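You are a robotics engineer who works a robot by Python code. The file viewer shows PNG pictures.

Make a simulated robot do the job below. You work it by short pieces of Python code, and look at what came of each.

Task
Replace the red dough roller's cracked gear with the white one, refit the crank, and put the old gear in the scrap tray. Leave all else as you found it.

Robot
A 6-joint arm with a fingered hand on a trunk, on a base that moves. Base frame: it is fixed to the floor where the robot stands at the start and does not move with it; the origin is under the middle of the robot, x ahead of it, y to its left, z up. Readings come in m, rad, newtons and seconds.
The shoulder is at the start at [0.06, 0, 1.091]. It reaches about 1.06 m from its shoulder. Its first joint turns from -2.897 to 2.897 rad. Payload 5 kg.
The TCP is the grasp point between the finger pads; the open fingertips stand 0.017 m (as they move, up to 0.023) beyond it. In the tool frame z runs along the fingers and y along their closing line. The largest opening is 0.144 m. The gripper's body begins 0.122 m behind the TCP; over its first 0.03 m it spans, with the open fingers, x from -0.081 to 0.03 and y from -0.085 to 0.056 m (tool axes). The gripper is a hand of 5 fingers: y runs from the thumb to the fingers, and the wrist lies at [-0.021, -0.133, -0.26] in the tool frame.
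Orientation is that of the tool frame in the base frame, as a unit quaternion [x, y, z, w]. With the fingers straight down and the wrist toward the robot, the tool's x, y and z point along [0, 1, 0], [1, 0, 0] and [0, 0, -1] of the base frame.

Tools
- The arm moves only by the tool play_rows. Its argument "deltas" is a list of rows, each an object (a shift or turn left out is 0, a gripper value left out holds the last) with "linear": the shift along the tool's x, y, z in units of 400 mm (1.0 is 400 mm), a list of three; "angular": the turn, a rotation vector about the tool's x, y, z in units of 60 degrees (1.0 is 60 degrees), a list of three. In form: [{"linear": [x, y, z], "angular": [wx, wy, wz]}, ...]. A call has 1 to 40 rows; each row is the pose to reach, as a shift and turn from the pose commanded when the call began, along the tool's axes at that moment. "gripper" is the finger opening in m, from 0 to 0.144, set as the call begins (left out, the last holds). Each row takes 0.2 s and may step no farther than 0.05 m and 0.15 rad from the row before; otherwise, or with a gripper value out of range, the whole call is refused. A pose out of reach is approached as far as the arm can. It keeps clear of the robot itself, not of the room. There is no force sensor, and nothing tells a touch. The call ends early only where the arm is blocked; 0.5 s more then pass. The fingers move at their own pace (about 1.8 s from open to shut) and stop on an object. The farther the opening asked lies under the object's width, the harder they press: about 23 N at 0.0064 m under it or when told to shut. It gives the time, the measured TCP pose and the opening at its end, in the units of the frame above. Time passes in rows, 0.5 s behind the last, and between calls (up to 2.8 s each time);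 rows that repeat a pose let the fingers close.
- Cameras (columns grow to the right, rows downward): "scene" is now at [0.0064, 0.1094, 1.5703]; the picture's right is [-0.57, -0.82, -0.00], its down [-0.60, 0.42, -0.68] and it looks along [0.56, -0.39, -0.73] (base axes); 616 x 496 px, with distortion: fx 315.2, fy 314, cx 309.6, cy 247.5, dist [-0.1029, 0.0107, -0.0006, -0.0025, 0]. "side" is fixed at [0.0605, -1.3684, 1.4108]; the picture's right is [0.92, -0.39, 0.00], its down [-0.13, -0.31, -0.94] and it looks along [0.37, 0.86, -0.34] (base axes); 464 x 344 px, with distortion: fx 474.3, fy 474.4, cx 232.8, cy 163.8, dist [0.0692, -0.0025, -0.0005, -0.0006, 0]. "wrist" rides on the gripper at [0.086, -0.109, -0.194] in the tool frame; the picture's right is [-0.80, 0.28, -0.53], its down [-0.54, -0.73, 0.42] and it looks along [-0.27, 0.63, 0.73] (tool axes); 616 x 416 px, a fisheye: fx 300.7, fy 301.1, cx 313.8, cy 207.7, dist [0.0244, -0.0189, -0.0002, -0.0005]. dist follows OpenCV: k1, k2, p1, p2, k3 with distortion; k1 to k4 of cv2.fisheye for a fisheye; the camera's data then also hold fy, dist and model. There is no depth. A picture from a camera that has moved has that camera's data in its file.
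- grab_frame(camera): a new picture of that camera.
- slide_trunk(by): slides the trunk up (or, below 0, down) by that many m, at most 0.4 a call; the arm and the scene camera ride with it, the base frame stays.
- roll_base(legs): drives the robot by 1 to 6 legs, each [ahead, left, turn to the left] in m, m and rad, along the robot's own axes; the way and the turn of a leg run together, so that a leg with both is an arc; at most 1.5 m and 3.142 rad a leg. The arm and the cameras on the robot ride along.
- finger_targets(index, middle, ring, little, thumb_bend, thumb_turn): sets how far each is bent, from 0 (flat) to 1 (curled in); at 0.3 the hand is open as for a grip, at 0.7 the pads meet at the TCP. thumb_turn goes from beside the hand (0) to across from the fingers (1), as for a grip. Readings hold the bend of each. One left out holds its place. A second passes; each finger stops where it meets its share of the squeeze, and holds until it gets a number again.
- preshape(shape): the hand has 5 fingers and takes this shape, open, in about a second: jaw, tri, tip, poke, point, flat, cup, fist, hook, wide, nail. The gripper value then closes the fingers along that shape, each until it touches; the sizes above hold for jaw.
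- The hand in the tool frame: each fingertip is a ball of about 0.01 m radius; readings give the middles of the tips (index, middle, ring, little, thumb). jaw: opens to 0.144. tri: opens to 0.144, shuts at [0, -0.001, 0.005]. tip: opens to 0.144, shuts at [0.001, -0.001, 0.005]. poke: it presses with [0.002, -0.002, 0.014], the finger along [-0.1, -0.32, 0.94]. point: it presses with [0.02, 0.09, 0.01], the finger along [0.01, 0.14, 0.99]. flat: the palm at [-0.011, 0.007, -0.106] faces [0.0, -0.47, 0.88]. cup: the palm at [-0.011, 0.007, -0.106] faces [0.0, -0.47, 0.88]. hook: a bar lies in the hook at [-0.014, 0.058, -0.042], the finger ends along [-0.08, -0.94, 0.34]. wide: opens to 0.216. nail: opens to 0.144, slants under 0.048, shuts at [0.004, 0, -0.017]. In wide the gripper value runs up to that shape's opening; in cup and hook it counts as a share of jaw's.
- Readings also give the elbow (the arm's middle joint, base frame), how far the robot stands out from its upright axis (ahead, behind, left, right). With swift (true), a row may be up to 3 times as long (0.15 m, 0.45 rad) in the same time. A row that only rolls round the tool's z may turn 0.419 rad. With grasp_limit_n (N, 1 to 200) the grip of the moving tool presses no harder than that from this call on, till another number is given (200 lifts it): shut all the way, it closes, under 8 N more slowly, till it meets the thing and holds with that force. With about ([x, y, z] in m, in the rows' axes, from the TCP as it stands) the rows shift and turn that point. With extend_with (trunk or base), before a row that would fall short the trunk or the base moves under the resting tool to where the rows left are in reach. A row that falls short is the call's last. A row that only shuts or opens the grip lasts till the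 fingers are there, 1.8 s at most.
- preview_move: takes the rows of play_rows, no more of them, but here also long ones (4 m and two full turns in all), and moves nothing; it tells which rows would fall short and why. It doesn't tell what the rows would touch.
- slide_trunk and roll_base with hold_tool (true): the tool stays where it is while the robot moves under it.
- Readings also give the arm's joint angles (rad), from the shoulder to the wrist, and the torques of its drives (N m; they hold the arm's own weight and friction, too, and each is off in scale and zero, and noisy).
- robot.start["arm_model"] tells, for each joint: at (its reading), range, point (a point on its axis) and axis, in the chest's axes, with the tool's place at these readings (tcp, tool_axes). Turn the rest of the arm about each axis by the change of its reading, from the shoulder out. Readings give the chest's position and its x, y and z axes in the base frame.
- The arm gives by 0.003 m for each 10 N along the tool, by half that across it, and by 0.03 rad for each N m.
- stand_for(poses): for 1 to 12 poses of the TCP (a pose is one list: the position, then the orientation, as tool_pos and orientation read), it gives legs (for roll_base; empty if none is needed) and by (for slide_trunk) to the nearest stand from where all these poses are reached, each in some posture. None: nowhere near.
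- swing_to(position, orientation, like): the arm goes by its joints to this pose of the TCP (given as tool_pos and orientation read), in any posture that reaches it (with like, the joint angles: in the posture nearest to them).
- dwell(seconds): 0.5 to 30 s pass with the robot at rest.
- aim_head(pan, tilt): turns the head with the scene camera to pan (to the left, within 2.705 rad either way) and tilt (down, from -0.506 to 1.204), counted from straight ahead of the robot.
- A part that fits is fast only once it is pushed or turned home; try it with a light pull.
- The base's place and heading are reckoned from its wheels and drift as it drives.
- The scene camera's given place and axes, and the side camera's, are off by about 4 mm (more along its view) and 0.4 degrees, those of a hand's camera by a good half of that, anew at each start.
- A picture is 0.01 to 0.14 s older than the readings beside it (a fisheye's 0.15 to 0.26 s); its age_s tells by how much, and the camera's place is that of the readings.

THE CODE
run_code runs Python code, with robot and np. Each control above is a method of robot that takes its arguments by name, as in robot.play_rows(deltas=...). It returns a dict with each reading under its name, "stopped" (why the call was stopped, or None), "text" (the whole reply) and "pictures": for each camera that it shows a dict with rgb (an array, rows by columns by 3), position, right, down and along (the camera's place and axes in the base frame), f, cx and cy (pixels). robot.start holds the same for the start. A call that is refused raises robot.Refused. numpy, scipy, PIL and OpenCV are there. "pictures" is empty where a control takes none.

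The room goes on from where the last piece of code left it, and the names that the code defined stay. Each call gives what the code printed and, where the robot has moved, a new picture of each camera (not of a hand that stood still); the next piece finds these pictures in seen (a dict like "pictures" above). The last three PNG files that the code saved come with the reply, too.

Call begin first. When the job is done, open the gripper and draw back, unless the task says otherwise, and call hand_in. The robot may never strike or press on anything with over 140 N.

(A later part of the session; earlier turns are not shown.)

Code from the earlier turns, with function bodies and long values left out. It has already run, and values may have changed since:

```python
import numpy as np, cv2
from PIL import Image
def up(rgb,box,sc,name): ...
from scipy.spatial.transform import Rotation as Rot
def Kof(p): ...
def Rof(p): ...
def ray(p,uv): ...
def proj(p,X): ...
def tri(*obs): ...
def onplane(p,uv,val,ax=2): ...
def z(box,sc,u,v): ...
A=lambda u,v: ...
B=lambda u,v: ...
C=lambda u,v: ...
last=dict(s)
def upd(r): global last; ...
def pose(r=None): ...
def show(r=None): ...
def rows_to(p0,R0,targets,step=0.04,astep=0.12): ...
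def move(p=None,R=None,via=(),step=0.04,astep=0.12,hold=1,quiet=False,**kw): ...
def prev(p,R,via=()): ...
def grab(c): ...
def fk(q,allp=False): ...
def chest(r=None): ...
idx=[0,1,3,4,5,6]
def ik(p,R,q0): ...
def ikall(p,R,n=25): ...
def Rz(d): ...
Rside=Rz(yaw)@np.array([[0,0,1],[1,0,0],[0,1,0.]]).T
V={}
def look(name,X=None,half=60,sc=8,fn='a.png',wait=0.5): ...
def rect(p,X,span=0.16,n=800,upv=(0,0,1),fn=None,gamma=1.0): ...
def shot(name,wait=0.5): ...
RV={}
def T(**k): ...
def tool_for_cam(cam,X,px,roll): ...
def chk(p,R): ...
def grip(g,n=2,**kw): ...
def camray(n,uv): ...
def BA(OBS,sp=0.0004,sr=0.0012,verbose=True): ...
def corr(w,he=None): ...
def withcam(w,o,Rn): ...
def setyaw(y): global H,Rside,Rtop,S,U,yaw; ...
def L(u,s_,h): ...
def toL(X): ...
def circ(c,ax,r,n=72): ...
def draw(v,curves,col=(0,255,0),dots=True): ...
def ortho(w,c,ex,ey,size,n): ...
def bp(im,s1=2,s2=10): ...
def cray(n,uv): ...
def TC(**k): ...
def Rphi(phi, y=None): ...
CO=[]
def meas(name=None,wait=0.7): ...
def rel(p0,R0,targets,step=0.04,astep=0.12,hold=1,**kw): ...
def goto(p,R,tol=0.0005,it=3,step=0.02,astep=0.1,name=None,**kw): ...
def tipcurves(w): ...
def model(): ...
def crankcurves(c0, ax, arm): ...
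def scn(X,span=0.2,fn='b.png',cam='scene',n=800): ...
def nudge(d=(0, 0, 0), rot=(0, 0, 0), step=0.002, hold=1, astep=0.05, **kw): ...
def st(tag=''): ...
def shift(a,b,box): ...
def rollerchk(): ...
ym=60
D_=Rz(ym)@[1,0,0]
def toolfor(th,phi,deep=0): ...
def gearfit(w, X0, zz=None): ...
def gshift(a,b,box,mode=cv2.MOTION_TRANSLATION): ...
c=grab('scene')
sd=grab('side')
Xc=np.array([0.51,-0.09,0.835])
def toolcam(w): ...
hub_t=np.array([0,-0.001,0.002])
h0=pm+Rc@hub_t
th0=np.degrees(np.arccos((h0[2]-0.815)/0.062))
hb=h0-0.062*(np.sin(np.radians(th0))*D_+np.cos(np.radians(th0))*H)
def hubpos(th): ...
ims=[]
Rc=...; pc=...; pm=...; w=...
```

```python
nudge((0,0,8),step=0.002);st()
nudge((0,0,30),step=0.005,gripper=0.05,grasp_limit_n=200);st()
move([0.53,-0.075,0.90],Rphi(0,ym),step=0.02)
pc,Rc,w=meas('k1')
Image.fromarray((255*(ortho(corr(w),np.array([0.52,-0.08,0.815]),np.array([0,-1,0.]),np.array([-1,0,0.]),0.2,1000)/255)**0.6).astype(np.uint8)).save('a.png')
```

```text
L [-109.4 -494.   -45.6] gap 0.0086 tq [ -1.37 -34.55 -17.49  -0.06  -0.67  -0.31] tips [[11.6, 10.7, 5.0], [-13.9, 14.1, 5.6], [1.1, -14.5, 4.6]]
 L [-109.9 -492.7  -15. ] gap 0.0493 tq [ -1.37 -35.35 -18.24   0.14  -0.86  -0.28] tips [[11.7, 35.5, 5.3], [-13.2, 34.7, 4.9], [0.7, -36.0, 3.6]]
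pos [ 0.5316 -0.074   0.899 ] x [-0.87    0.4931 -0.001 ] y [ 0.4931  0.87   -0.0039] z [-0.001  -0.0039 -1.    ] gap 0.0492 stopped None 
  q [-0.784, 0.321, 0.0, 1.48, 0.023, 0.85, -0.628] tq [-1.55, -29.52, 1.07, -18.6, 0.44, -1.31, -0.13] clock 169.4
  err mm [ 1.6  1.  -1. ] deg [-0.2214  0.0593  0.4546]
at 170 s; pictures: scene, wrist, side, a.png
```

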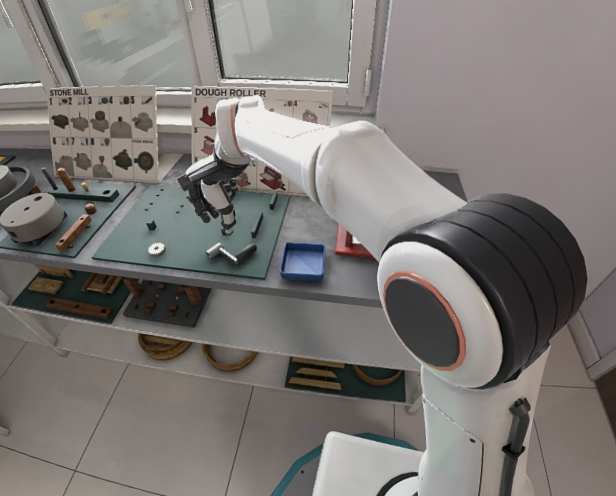

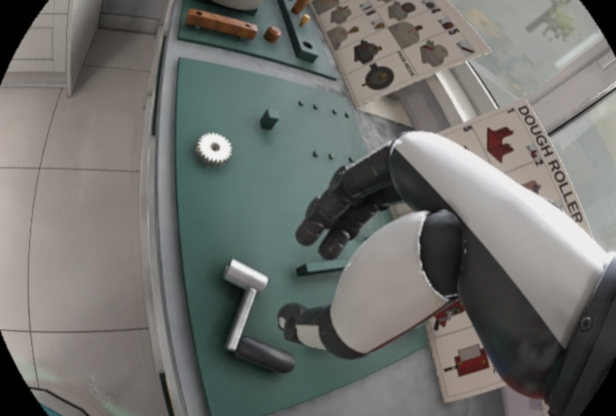

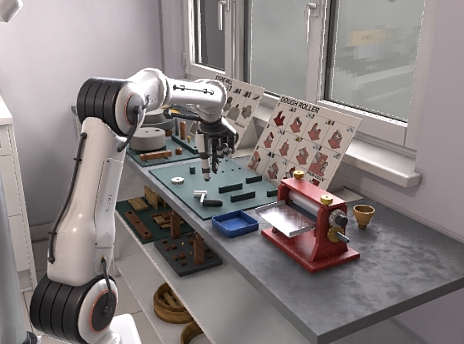

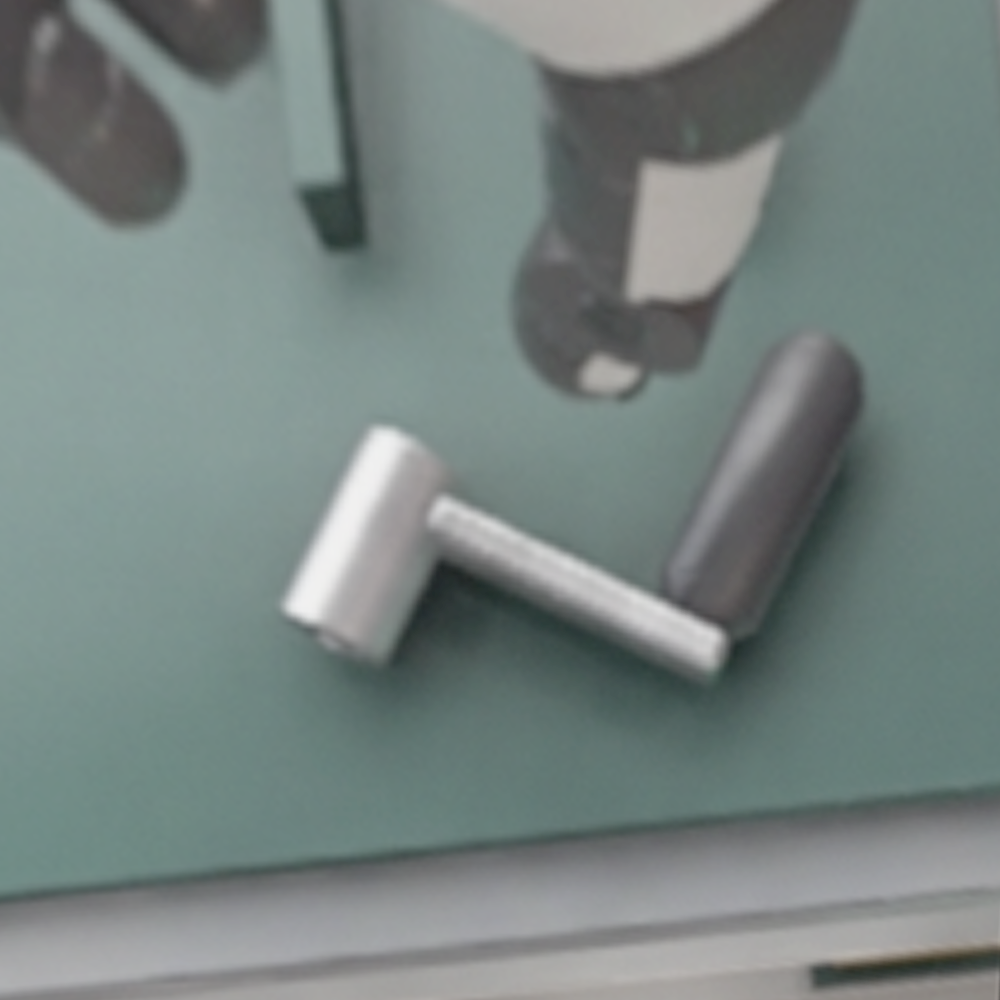

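```python
def Rs(pitch,roll):
    return Rot.from_rotvec(U*np.radians(-pitch)).as_matrix()@Rot.from_rotvec(S*np.radians(roll)).as_matrix()@Rside
Rgear=Rs(4,5);print(np.array([U,S,H])@Rgear)
move([0.55,-0.12,1.04],Rphi(0,45),quiet=True)
move(L(0,130,150),Rphi(0),via=[([0.6,-0.4,1.06],Rphi(0,20))],quiet=True)
move(L(0,130,70),Rgear,quiet=True)
move(L(0,100,30),Rgear,gripper=0.06,step=0.02)
pc,Rc,w=meas('s1')
def shaftc(r=0.0055): return [(circ(L(0,15,0),S,r,30),(255,0,0)),(circ(L(0,48,0),S,r,30),(255,0,0))]
v=rect(corr(w),L(0,25,0),0.14,900,gamma=0.7);Image.fromarray(draw(v,model()+shaftc())).save('a.png')
scn(L(-30,130,-30),0.45,n=900);
```

```text
[[-0.0872  0.9962  0.    ]
 [-0.0695 -0.0061 -0.9976]
 [ 0.9938  0.0869 -0.0698]]
pos [ 0.6844 -0.6316  0.9138] x [-0.0931  0.0569  0.994 ] y [0.9899 0.1125 0.0863] z [-0.1069  0.992  -0.0668] gap 0.057 stopped None 
  q [0.562, 0.679, 0.0, 1.623, 0.92, 1.937, -1.471] tq [-1.26, -31.94, 1.31, -15.04, 2.53, 2.77, -0.43] clock 179.9
  err mm [ 0.0736 -1.4662  0.1   ] deg [0.167  0.0551 0.0466]
at 181 s; pictures: scene, wrist, side, a.png, b.png
```

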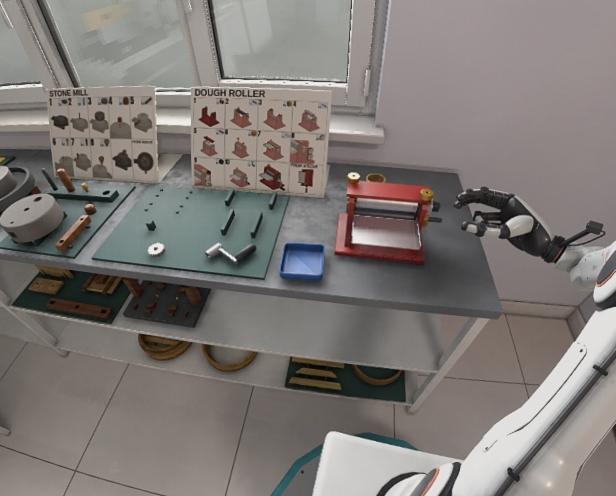

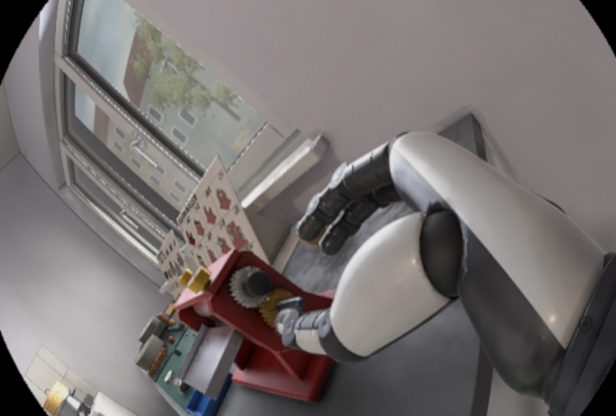

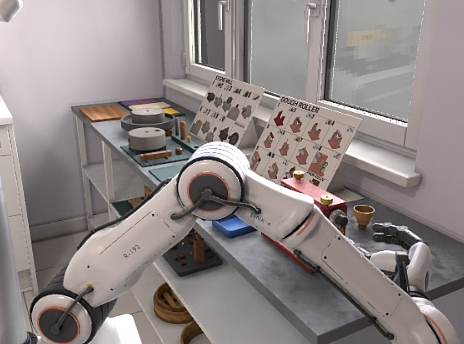

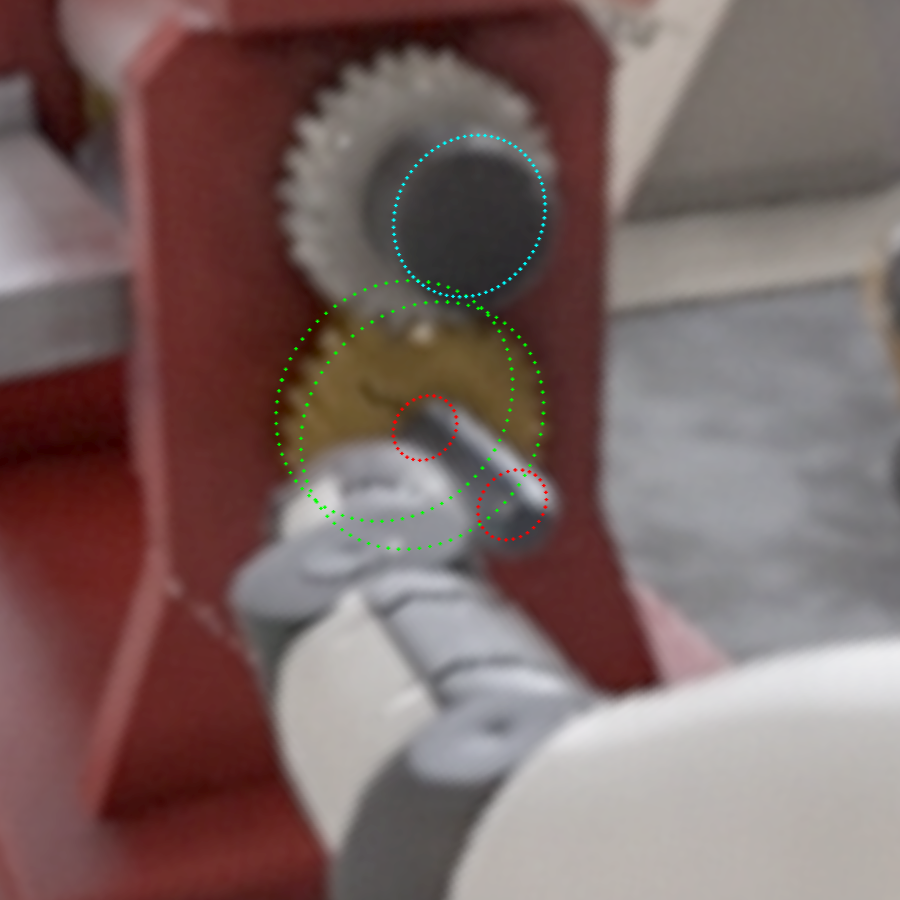

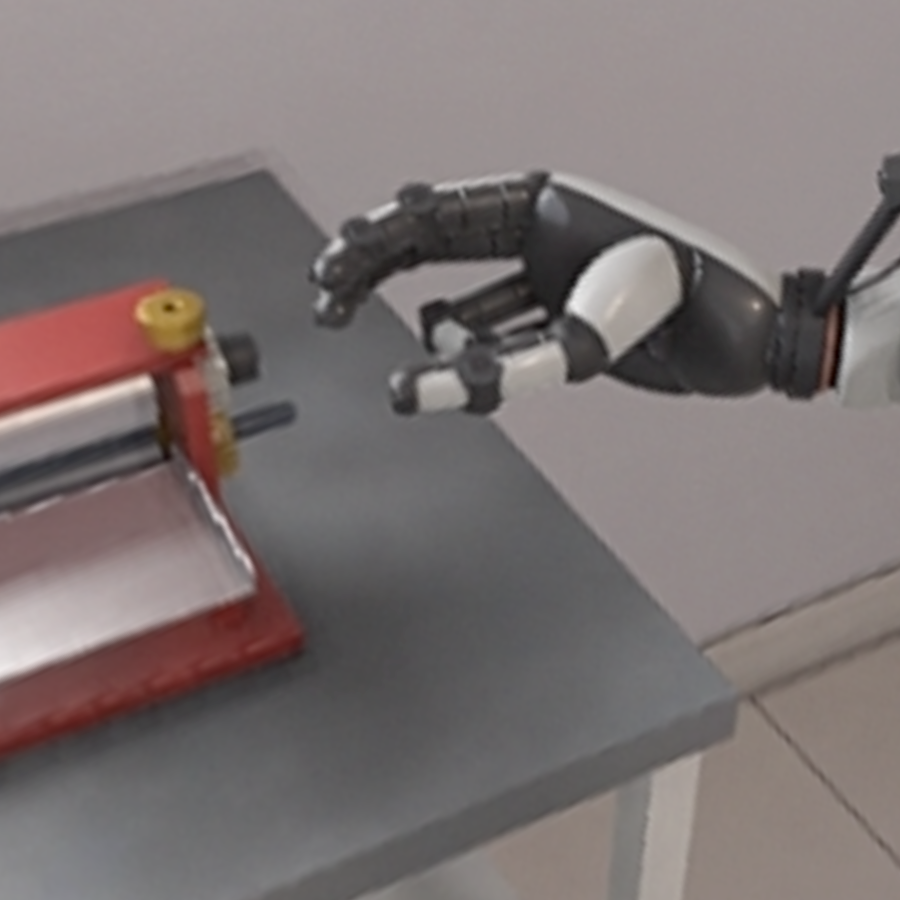

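```python
def est(name=None,wait=0.7):
    pc,Rc,w=meas(name,wait);p,R=pose()
    pm=(pc+p)/2;Rm=Rot.from_matrix([Rc,R]).mean().as_matrix();w['toolm']=(pm,Rm);return pm,Rm,w
def go(p,R,step=0.005,astep=0.05,name=None,it=1,tol=0.001,**kw):
    p=np.array(p,float);pm,Rm,w=est(wait=0.5)
    for i in range(it):
        rel(pm,Rm,[(p,R)],step,astep,**kw);pm,Rm,w=est(name)
        if np.linalg.norm(pm-p)<tol: break
    B_=np.array([U,S,H])
    print('go L',toL(pm).round(1),'err',(B_@(pm-p)*1000).round(1),'deg',np.degrees(B_@Rot.from_matrix(Rm@R.T).as_rotvec()).round(2),'gap',last['finger_gap'],'tq',np.array(last['joint torques'])[idx])
    return pm,Rm,w
for h in(12,6,3,0.5): go(L(0,80,h),Rgear,step=0.003)
pm,Rm,w=go(L(0,37,0.5),Rgear,name='s2',it=2)
v=rect(corr(w),L(0,25,0),0.14,900,gamma=0.7);Image.fromarray(draw(v,model()+shaftc()+tipcurves(w))).save('a.png')
scn(L(-30,80,-30),0.35,n=900);
```

```text
go L [-0.3 78.1 13.8] err [-0.3 -1.9  1.8] deg [ 0.01 -0.08 -0.03] gap 0.057 tq [ -1.53 -31.71 -13.73   2.46   2.81  -0.43]
go L [ 0.6 79.4  5.4] err [ 0.6 -0.6 -0.6] deg [ 0.   -0.08  0.02] gap 0.057 tq [ -1.77 -32.39 -13.18   2.47   2.85  -0.55]
go L [-0.7 80.1  3.6] err [-0.7  0.1  0.6] deg [ 0.02 -0.1   0.01] gap 0.057 tq [ -1.53 -32.22 -13.33   2.47   2.8   -0.39]
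go L [ 0.8 79.4 -0.7] err [ 0.8 -0.6 -1.2] deg [-0.01 -0.09 -0.02] gap 0.057 tq [ -1.62 -32.46 -12.86   2.51   2.93  -0.55]
go L [ 1.2 36.7 -0.3] err [ 1.2 -0.3 -0.8] deg [-0.4   0.35  0.02] gap 0.057 tq [ -1.49 -30.9  -13.64   2.34   2.9   -0.51]
at 195 s; pictures: scene, wrist, side, a.png, b.png
```

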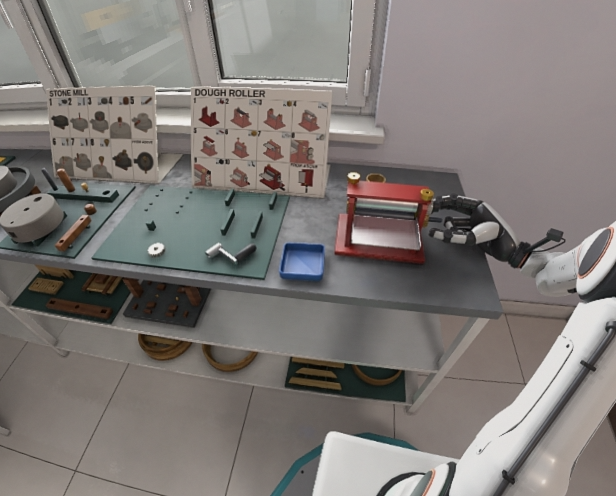

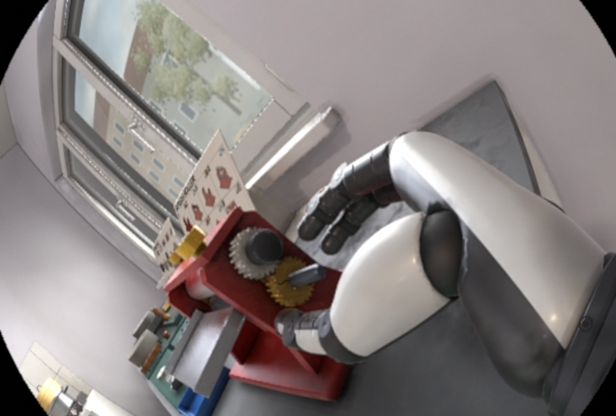

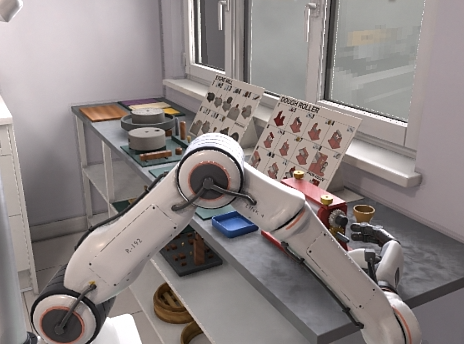

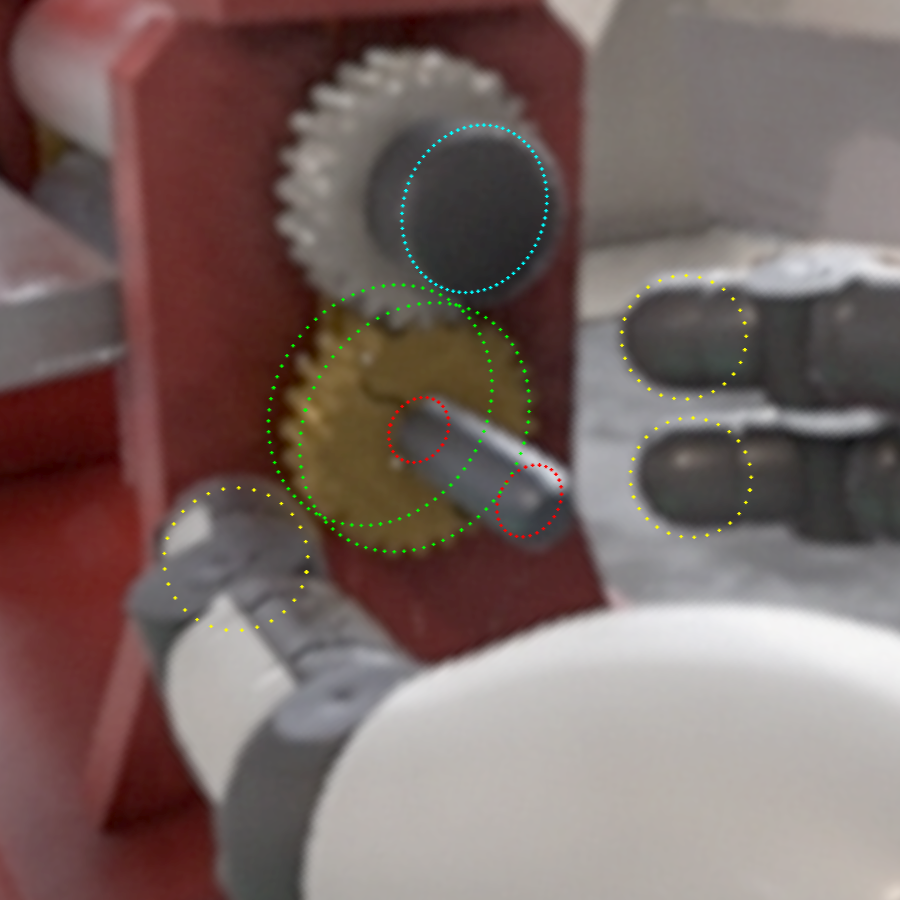

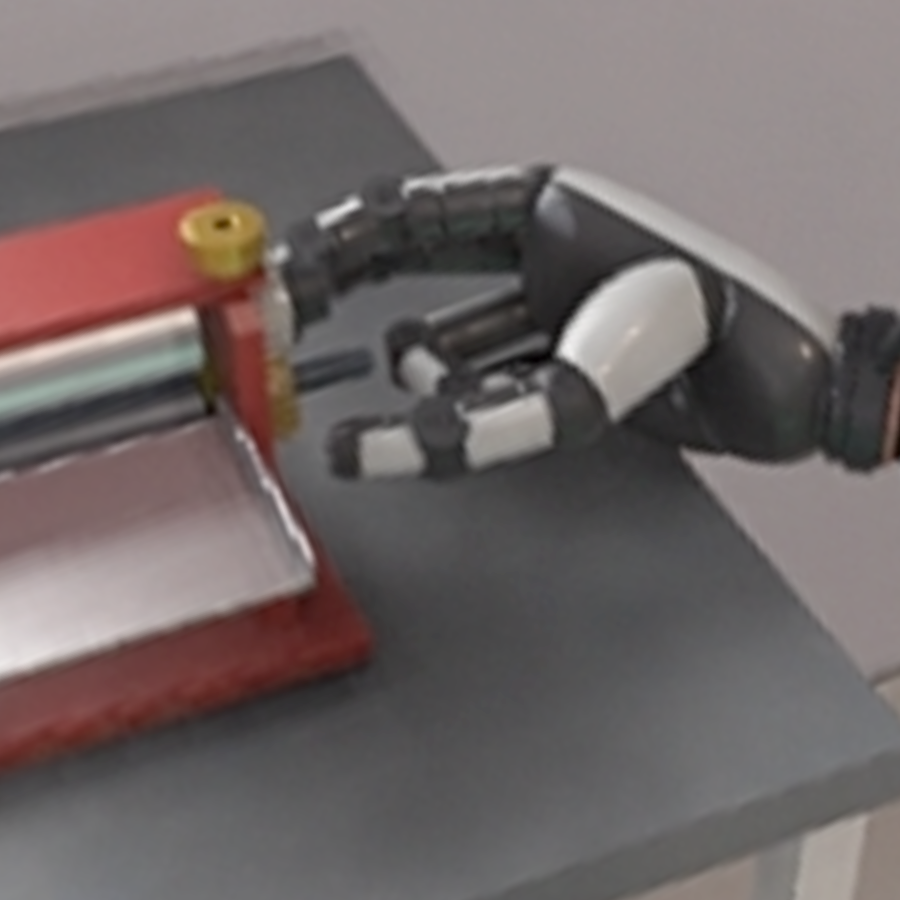

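```python
go(L(0,22,0.5),Rgear,step=0.004)
for i in range(3):
    nudge((0,-2,0),step=0.001);pm,Rm,w=est();print(toL(pm).round(1),np.array(last['joint torques'])[idx])
    if toL(pm)[1]<16.6: break
ims=[draw(rect(corr(w),L(0,15,0),0.12,700,gamma=0.7),model()+shaftc()+tipcurves(w))]
grip(0.05,2,grasp_limit_n=8);st()
grip(0.0,4,grasp_limit_n=8);st('8N')
grip(0.0,3,grasp_limit_n=200);st('full')
pm,Rm,w=est('s3');print(toL(pm))
ims.append(draw(rect(corr(w),L(0,15,0),0.12,700,gamma=0.7),model()+shaftc()+tipcurves(w)))
Image.fromarray(np.hstack(ims)).save('a.png');scn(L(0,30,0),0.2,n=800);rollerchk();
```

```text
go L [-1.1 21.  -0.5] err [-1.1 -1.  -1. ] deg [ 0.13 -0.36  0.01] gap 0.057 tq [ -1.42 -29.98 -12.84   2.32   2.83  -0.42]
[ 0.4 19.3 -1.2] [ -1.32 -29.82 -12.87   2.24   2.89  -0.54]
[-0.3 18.1 -0.4] [ -1.66 -30.76 -12.64   2.     2.92  -0.44]
[ 0.8 17.1 -0.6] [ -3.44 -31.46 -12.77   1.71   3.17  -0.53]
 L [ 0.2 16.4  0.2] gap 0.0536 tq [ -4.44 -29.8  -12.46   1.62   2.86  -0.62] tips [[12.6, 40.0, 6.5], [-12.2, 35.4, 4.9], [-0.2, -37.3, 4.5]]
8N L [-0.2 16.1  0. ] gap 0.0537 tq [ -4.9  -29.73 -12.41   1.66   2.73  -0.56] tips [[12.6, 40.0, 6.5], [-11.5, 34.1, 5.5], [-0.2, -37.3, 4.5]]
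full L [ 0.2 16.1 -0.4] gap 0.0447 tq [ -4.13 -31.03 -12.03   1.85   2.89  -0.63] tips [[13.2, 39.5, 6.1], [-12.4, 23.9, 1.8], [0.3, -28.2, 3.4]]
[-0.4274 16.7378 -0.3776]
   roller shift px scene [-0.18  0.06  0.98] side [ 3.37 -7.62  0.65]
at 206 s; pictures: scene, wrist, side, a.png, b.png
```

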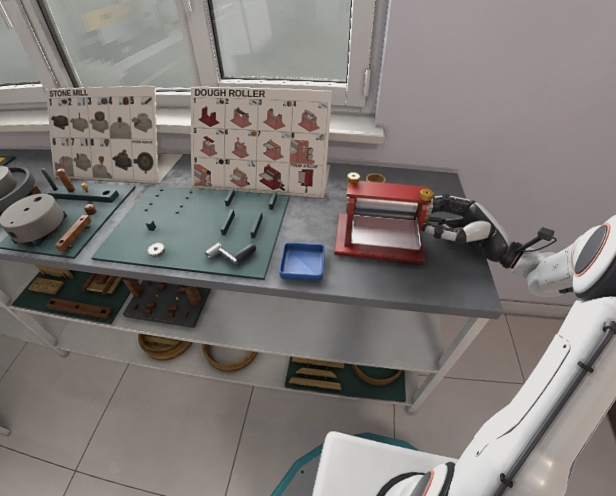

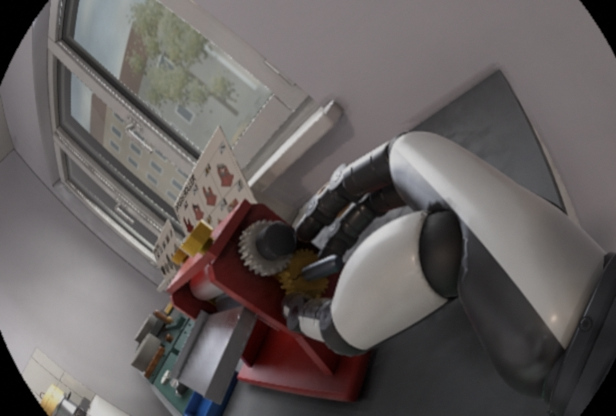

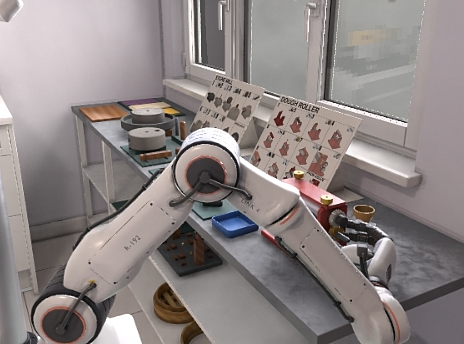

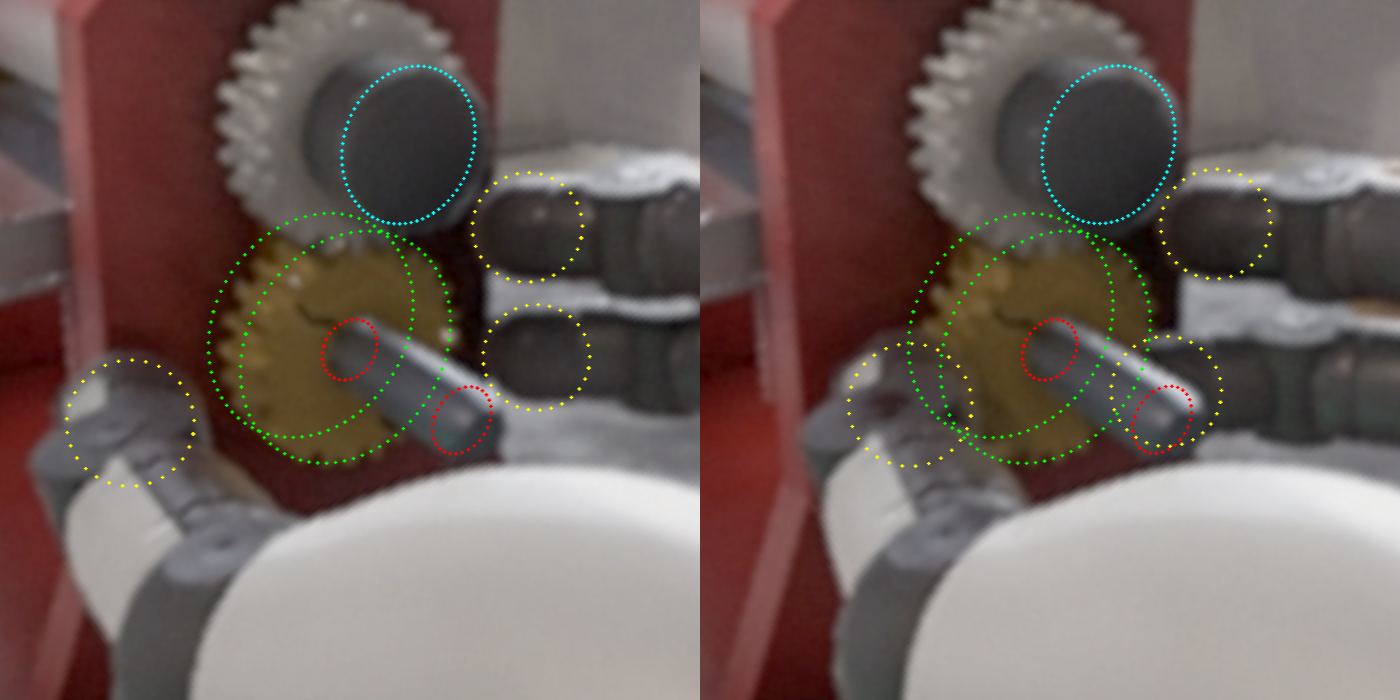

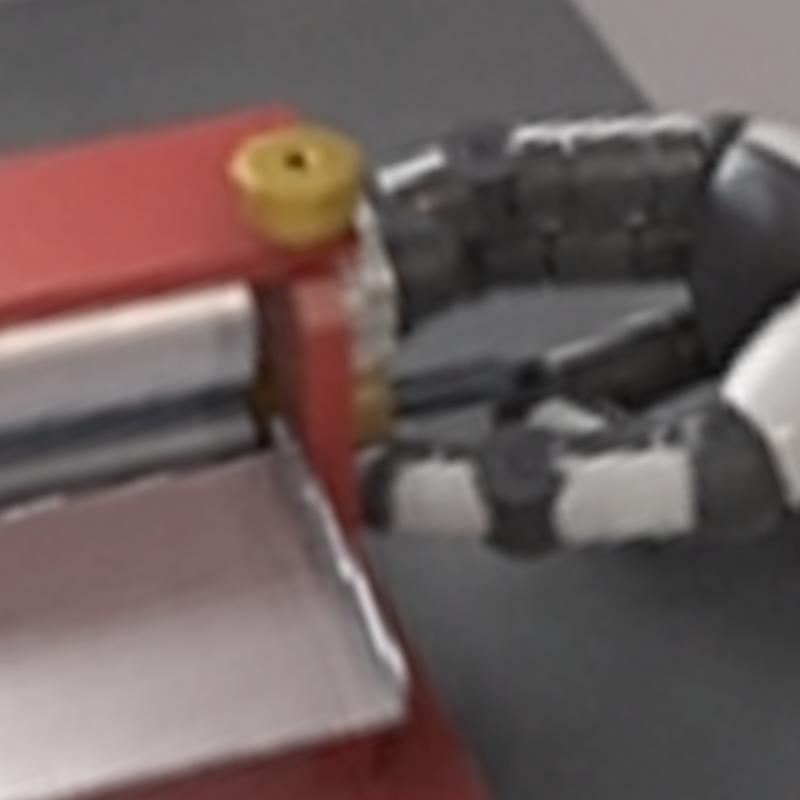

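```python
nudge((0,2.2,0.7),step=0.001,gripper=0.056,hold=3);st('open')
pm,Rm,w=est();print(toL(pm))
grip(0.0,5,grasp_limit_n=10);st('10N')
grip(0.0,3,grasp_limit_n=200);st('full')
pm,Rm,w=est('s3');print(toL(pm))
Image.fromarray(draw(rect(corr(w),L(0,15,0),0.12,800,gamma=0.7),model()+shaftc()+tipcurves(w))).save('a.png');scn(L(0,30,0),0.2,n=800);rollerchk();
```

```text
open L [ 1.4 16.8  1.7] gap 0.0572 tq [ -0.91 -29.92 -12.91   1.75   2.87  -0.58] tips [[12.9, 38.7, 6.6], [-12.3, 38.4, 5.9], [0.5, -40.2, 3.7]]
[ 0.9787 17.1076  0.6551]
10N L [ 1.6 17.1  1.5] gap 0.0442 tq [ -0.96 -30.92 -12.32   1.79   2.95  -0.62] tips [[11.4, 37.4, 4.4], [-11.9, 22.0, 4.3], [1.3, -30.5, 3.1]]
full L [ 0.2 16.8 -0.6] gap 0.0393 tq [ -1.53 -31.56 -12.52   1.63   3.39  -0.53] tips [[12.2, 38.1, 6.0], [-11.7, 20.7, 4.8], [1.0, -28.9, 2.3]]
[ 1.2789 18.0208  0.042 ]
   roller shift px scene [-0.08  0.07  0.98] side [12.24  0.83  0.65]
at 212 s; pictures: scene, wrist, side, a.png, b.png
```

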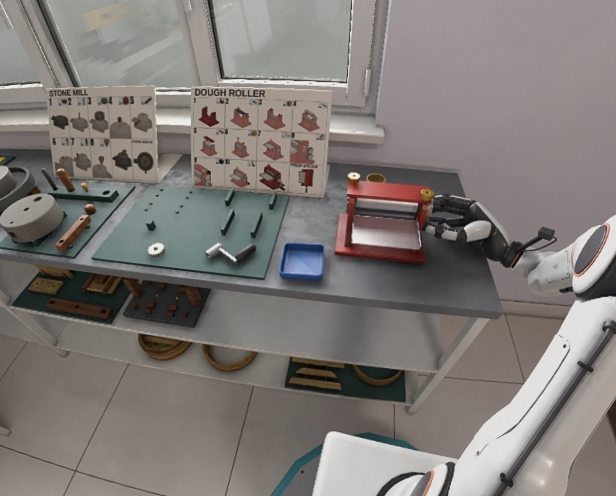

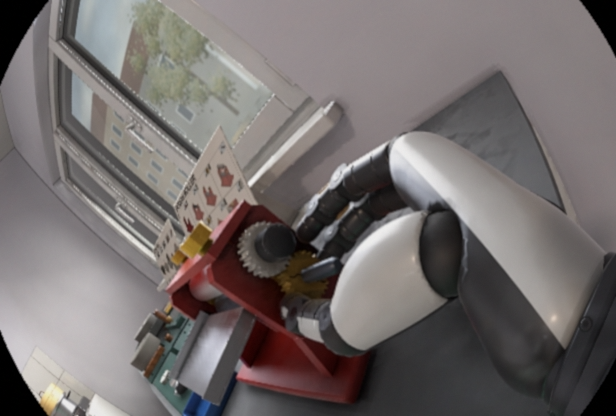

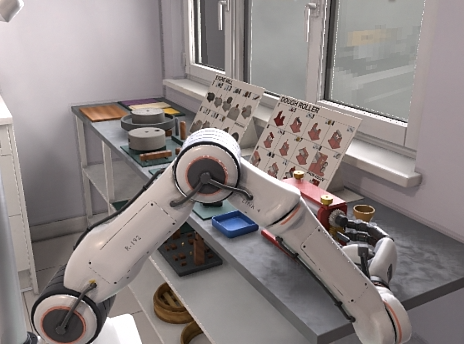

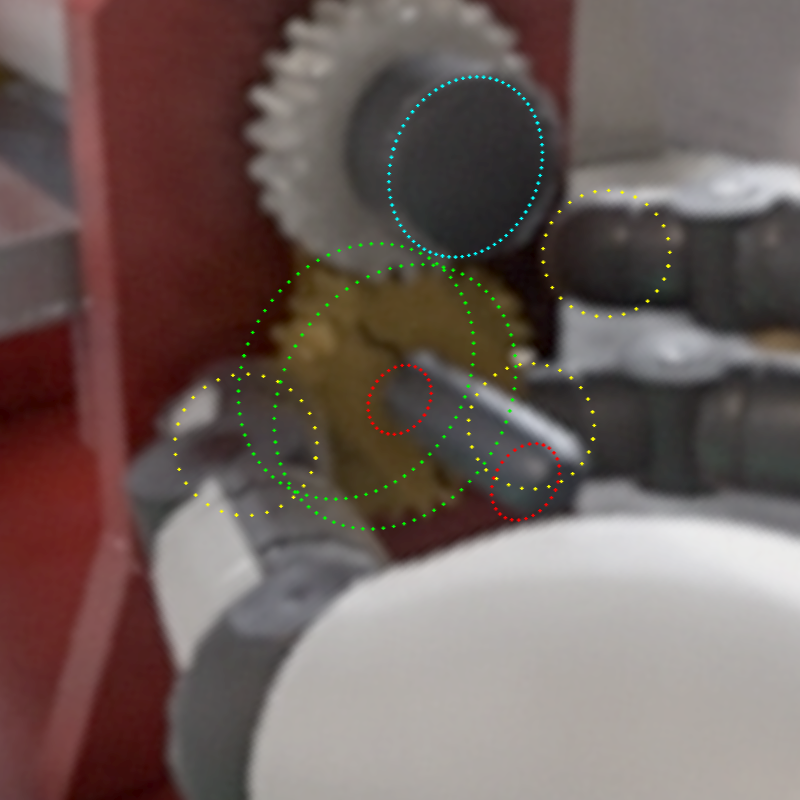

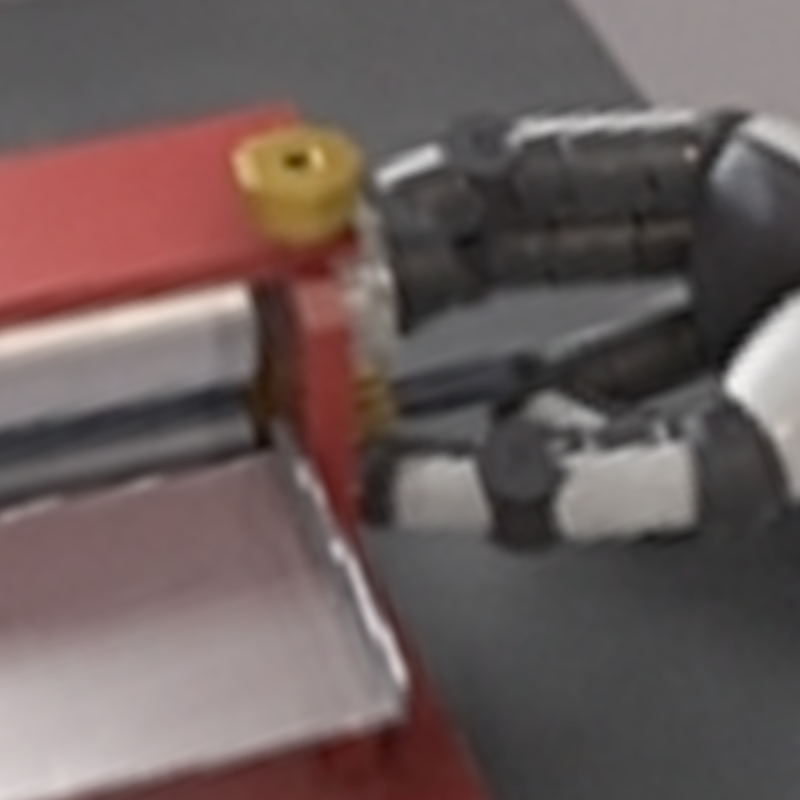

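```python
grip(0.052,4);nudge((0,3,0),step=0.001);st('open')
Rgear=Rz(-2.5)@Rs(3,3)
go(L(0,20,0.3),Rgear,step=0.002,astep=0.02)
for i in range(5):
    pm,Rm,w=est();tl=toL(pm+np.array(last['fingertips'])[[0,1,4]]@Rm.T);print(toL(pm).round(1),tl.round(1).tolist(),np.array(last['joint torques'])[idx])
    if toL(pm)[1]<18.0: break
    nudge((0,-1,0),step=0.001)
grip(0.0,5,grasp_limit_n=10);st('10N')
pm,Rm,w=est('s3');print(toL(pm))
Image.fromarray(draw(rect(corr(w),L(0,15,0),0.12,800,gamma=0.7),model()+shaftc()+tipcurves(w))).save('a.png');scn(L(0,30,0),0.2,n=800);rollerchk();
```

```text
open L [ 1.  19.   1.5] gap 0.0518 tq [ -1.11 -30.09 -13.21   2.25   2.83  -0.56] tips [[12.5, 32.9, 5.9], [-11.5, 35.6, 5.8], [-0.1, -37.4, 4.7]]
go L [ 1.  20.7 -0.4] err [ 1.   0.7 -0.7] deg [-0.15  0.2   0.1 ] gap 0.0529 tq [ -1.28 -30.08 -12.44   2.09   2.85  -0.55]
[ 1.  20.8 -0.4] [[36.8, 16.5, 13.7], [37.4, 17.0, -10.2], [-36.1, 14.6, -2.9]] [ -1.33 -29.97 -13.01   2.16   2.92  -0.51]
[-0.7 20.2 -0.1] [[35.0, 15.9, 14.1], [35.7, 16.5, -9.9], [-37.8, 14.0, -2.5]] [ -1.3  -29.57 -13.15   2.18   2.91  -0.51]
[ 0.2 19.   0.3] [[35.9, 14.7, 14.4], [36.6, 15.3, -9.5], [-37.1, 14.7, -1.5]] [ -2.42 -29.85 -12.84   2.09   2.89  -0.49]
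[ 0.2 19.1  0.2] [[36.0, 14.7, 14.2], [36.6, 15.3, -9.7], [-37.1, 14.8, -1.6]] [ -2.29 -29.   -13.4    2.1    2.75  -0.46]
[-0.  19.   0.2] [[35.8, 14.7, 14.3], [36.4, 15.2, -9.6], [-37.2, 14.3, -2.0]] [ -2.22 -29.75 -12.71   2.09   2.83  -0.48]
10N L [ 0.2 17.6  1.3] gap 0.0364 tq [ -2.98 -29.02 -12.74   1.94   2.79  -0.57] tips [[12.7, 22.4, 5.9], [-12.6, 23.2, 4.7], [0.0, -37.4, 3.3]]
[-0.3101 17.9902  0.0976]
   roller shift px scene [-0.12  0.05  0.98] side [-1.36 -8.88  0.65]
at 228 s; pictures: scene, wrist, side, a.png, b.png
```

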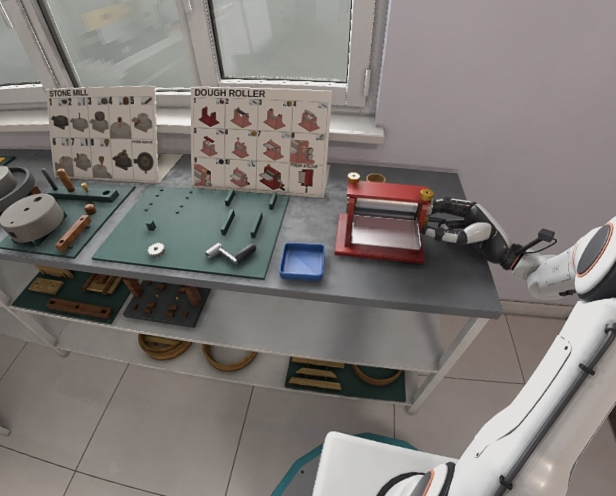

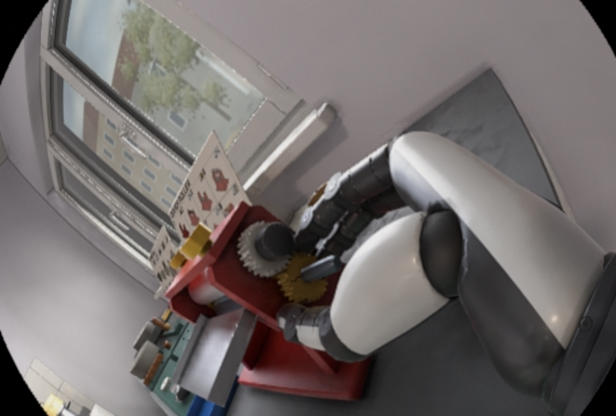

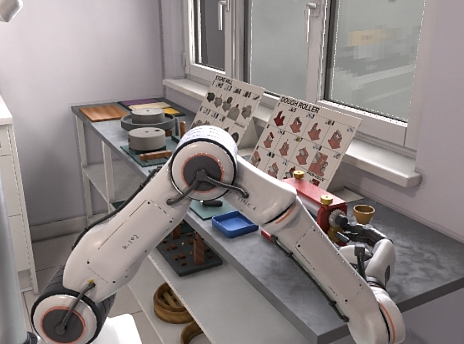

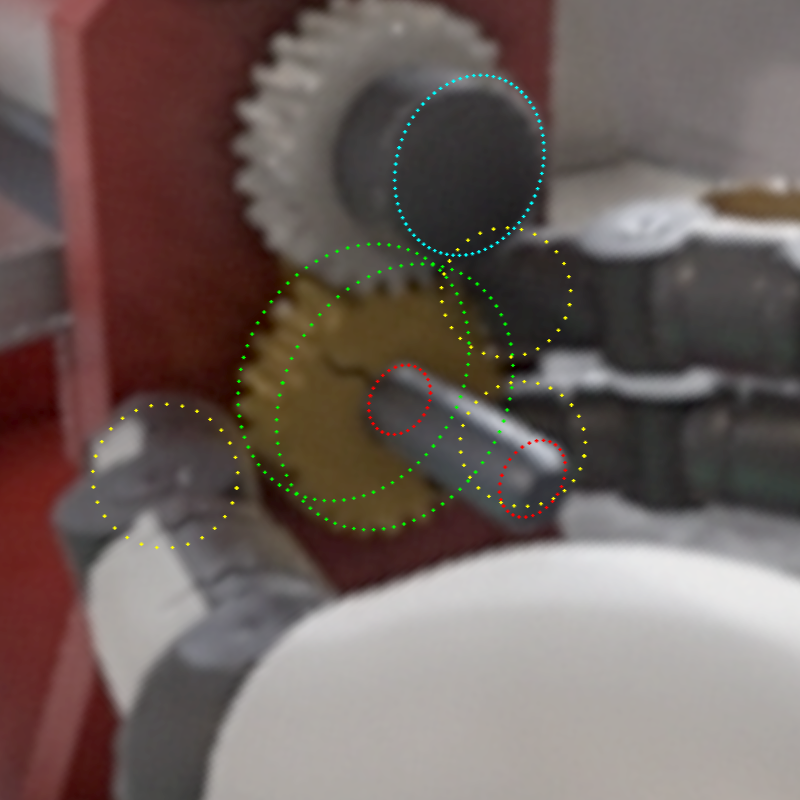

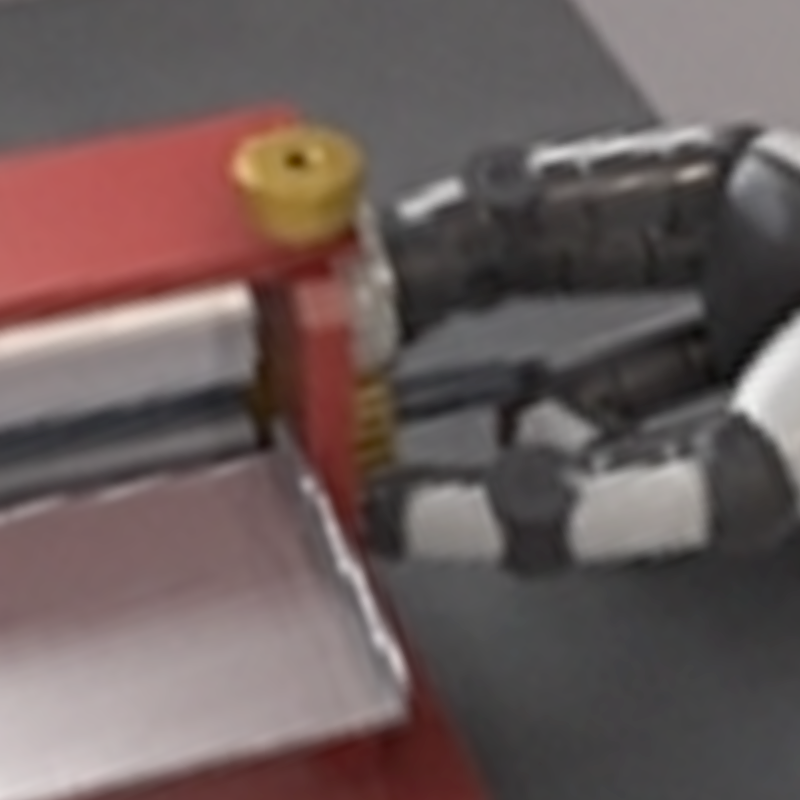

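```python
grip(0.052,4);nudge((0,3.5,0),step=0.001);st('open')
Rgear=Rz(-0.3)@Rs(3,3)
go(L(0,21,0.3),Rgear,step=0.002,astep=0.02)
for i in range(4):
    pm,Rm,w=est();print(toL(pm).round(1),np.array(last['joint torques'])[idx])
    if toL(pm)[1]<19.7: break
    nudge((0,-1,0),step=0.001)
grip(0.0,5,grasp_limit_n=10);st('10N')
pm,Rm,w=est('s3');print(toL(pm))
Image.fromarray(draw(rect(corr(w),L(0,15,0),0.12,800,gamma=0.7),model()+shaftc()+tipcurves(w))).save('a.png');scn(L(0,30,0),0.2,n=800);rollerchk();
```

```text
open L [ 0.6 19.2  1.2] gap 0.0511 tq [ -0.93 -30.34 -12.5    2.11   3.03  -0.6 ] tips [[12.7, 36.4, 6.0], [-11.5, 36.4, 4.8], [1.0, -36.1, 4.7]]
go L [-0.6 20.5  0.3] err [-0.6 -0.5 -0. ] deg [ 0.31 -0.   -0.23] gap 0.0517 tq [ -1.67 -30.89 -12.73   2.16   2.81  -0.47]
[-0.6 20.5  0.3] [ -0.91 -30.12 -13.16   2.28   2.82  -0.53]
[ 0.6 19.7  0.5] [ -1.07 -30.21 -13.03   2.12   2.92  -0.53]
10N L [ 0.7 19.   1.2] gap 0.0289 tq [ -1.52 -30.01 -13.42   2.03   2.94  -0.42] tips [[13.0, 22.7, 6.2], [-12.0, 22.9, 5.2], [0.1, -29.3, 4.1]]
[ 0.5136 19.359   0.6082]
   roller shift px scene [-0.13 -0.01  0.98] side [  0.01 -10.39   0.67]
at 240 s; pictures: scene, wrist, side, a.png, b.png
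```

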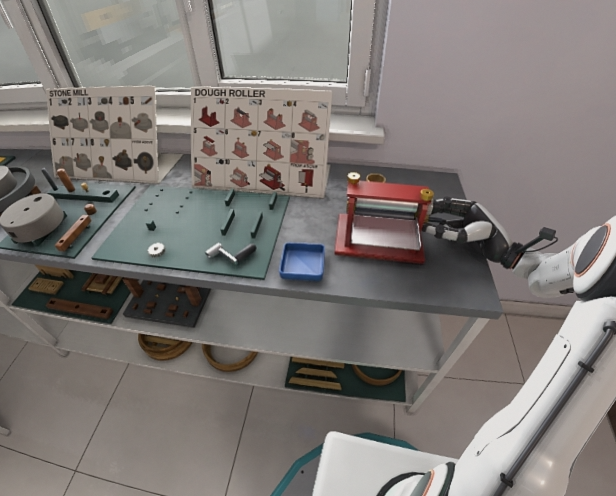

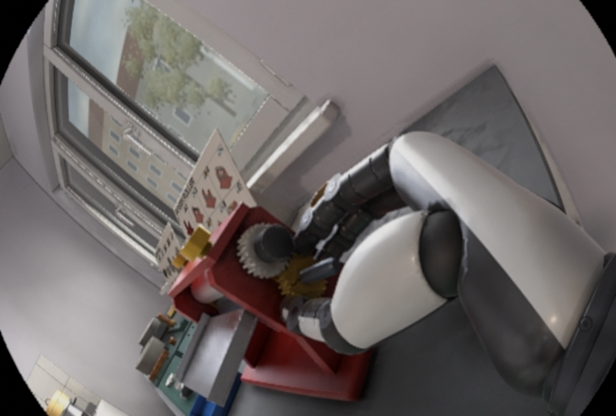

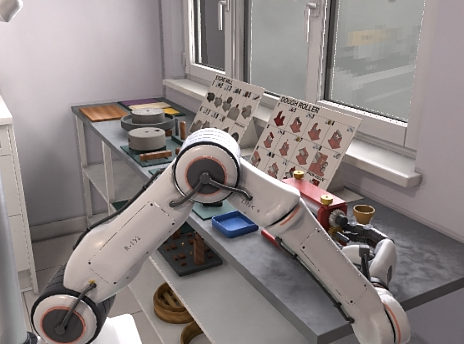

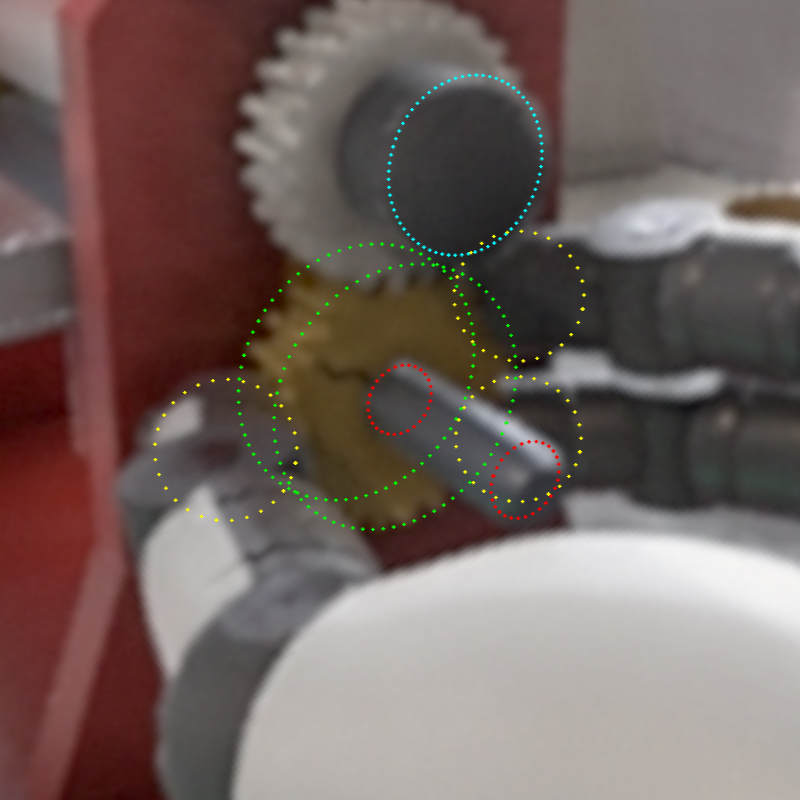

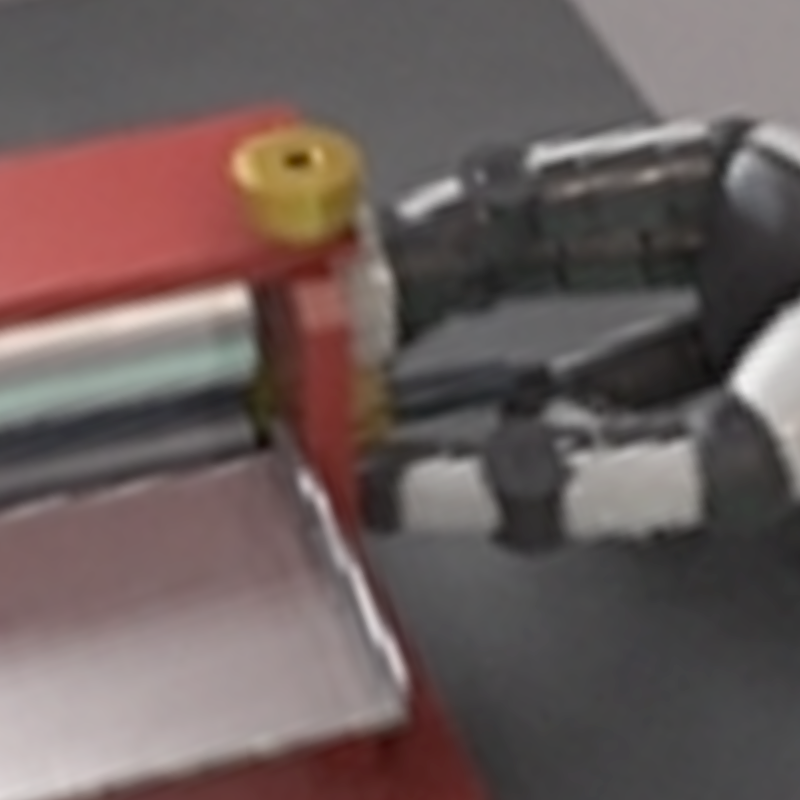

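```python
grip(0.0,3,grasp_limit_n=200);st('full')
ims=[]
for i in range(4):
    nudge((0,2.5,0),step=0.001);st(i);pm,Rm,w=est(f'sp{i}')
    ims.append(draw(rect(corr(w),L(0,20,0),0.11,600,gamma=0.7),model()+shaftc()))
Image.fromarray(np.vstack([np.hstack(ims[:2]),np.hstack(ims[2:])])).save('a.png');scn(L(0,30,0),0.2,n=800);rollerchk();
```

```text
full L [ 0.7 19.1  1.1] gap 0.0264 tq [ -1.23 -30.51 -13.17   2.08   2.96  -0.42] tips [[11.8, 21.5, 6.2], [-12.7, 21.1, 5.7], [0.1, -29.3, 4.1]]
0 L [ 0.9 22.   1.5] gap 0.0251 tq [ -1.54 -29.62 -13.36   2.08   2.88  -0.47] tips [[13.1, 21.6, 6.0], [-13.3, 20.9, 5.7], [-0.6, -27.6, 4.3]]
1 L [-0.2 24.5 -0.6] gap 0.0266 tq [ -1.5  -29.78 -12.68   1.81   2.61  -0.58] tips [[12.8, 21.0, 5.2], [-11.1, 21.1, 5.2], [-0.6, -27.6, 4.3]]
2 L [ 0.5 25.4  1. ] gap 0.0262 tq [ -1.65 -30.39 -13.19   2.18   2.83  -0.41] tips [[12.7, 20.8, 6.1], [-11.1, 21.1, 5.2], [-0.6, -27.6, 4.3]]
3 L [-0.3 29.4 -0.7] gap 0.0265 tq [ -1.01 -30.07 -13.23   2.27   2.6   -0.54] tips [[12.7, 20.8, 6.1], [-12.8, 21.0, 6.1], [-0.6, -27.6, 4.3]]
   roller shift px scene [-0.08  0.06  0.98] side [-0.17 -9.84  0.67]
at 247 s; pictures: scene, wrist, side, a.png, b.png
```

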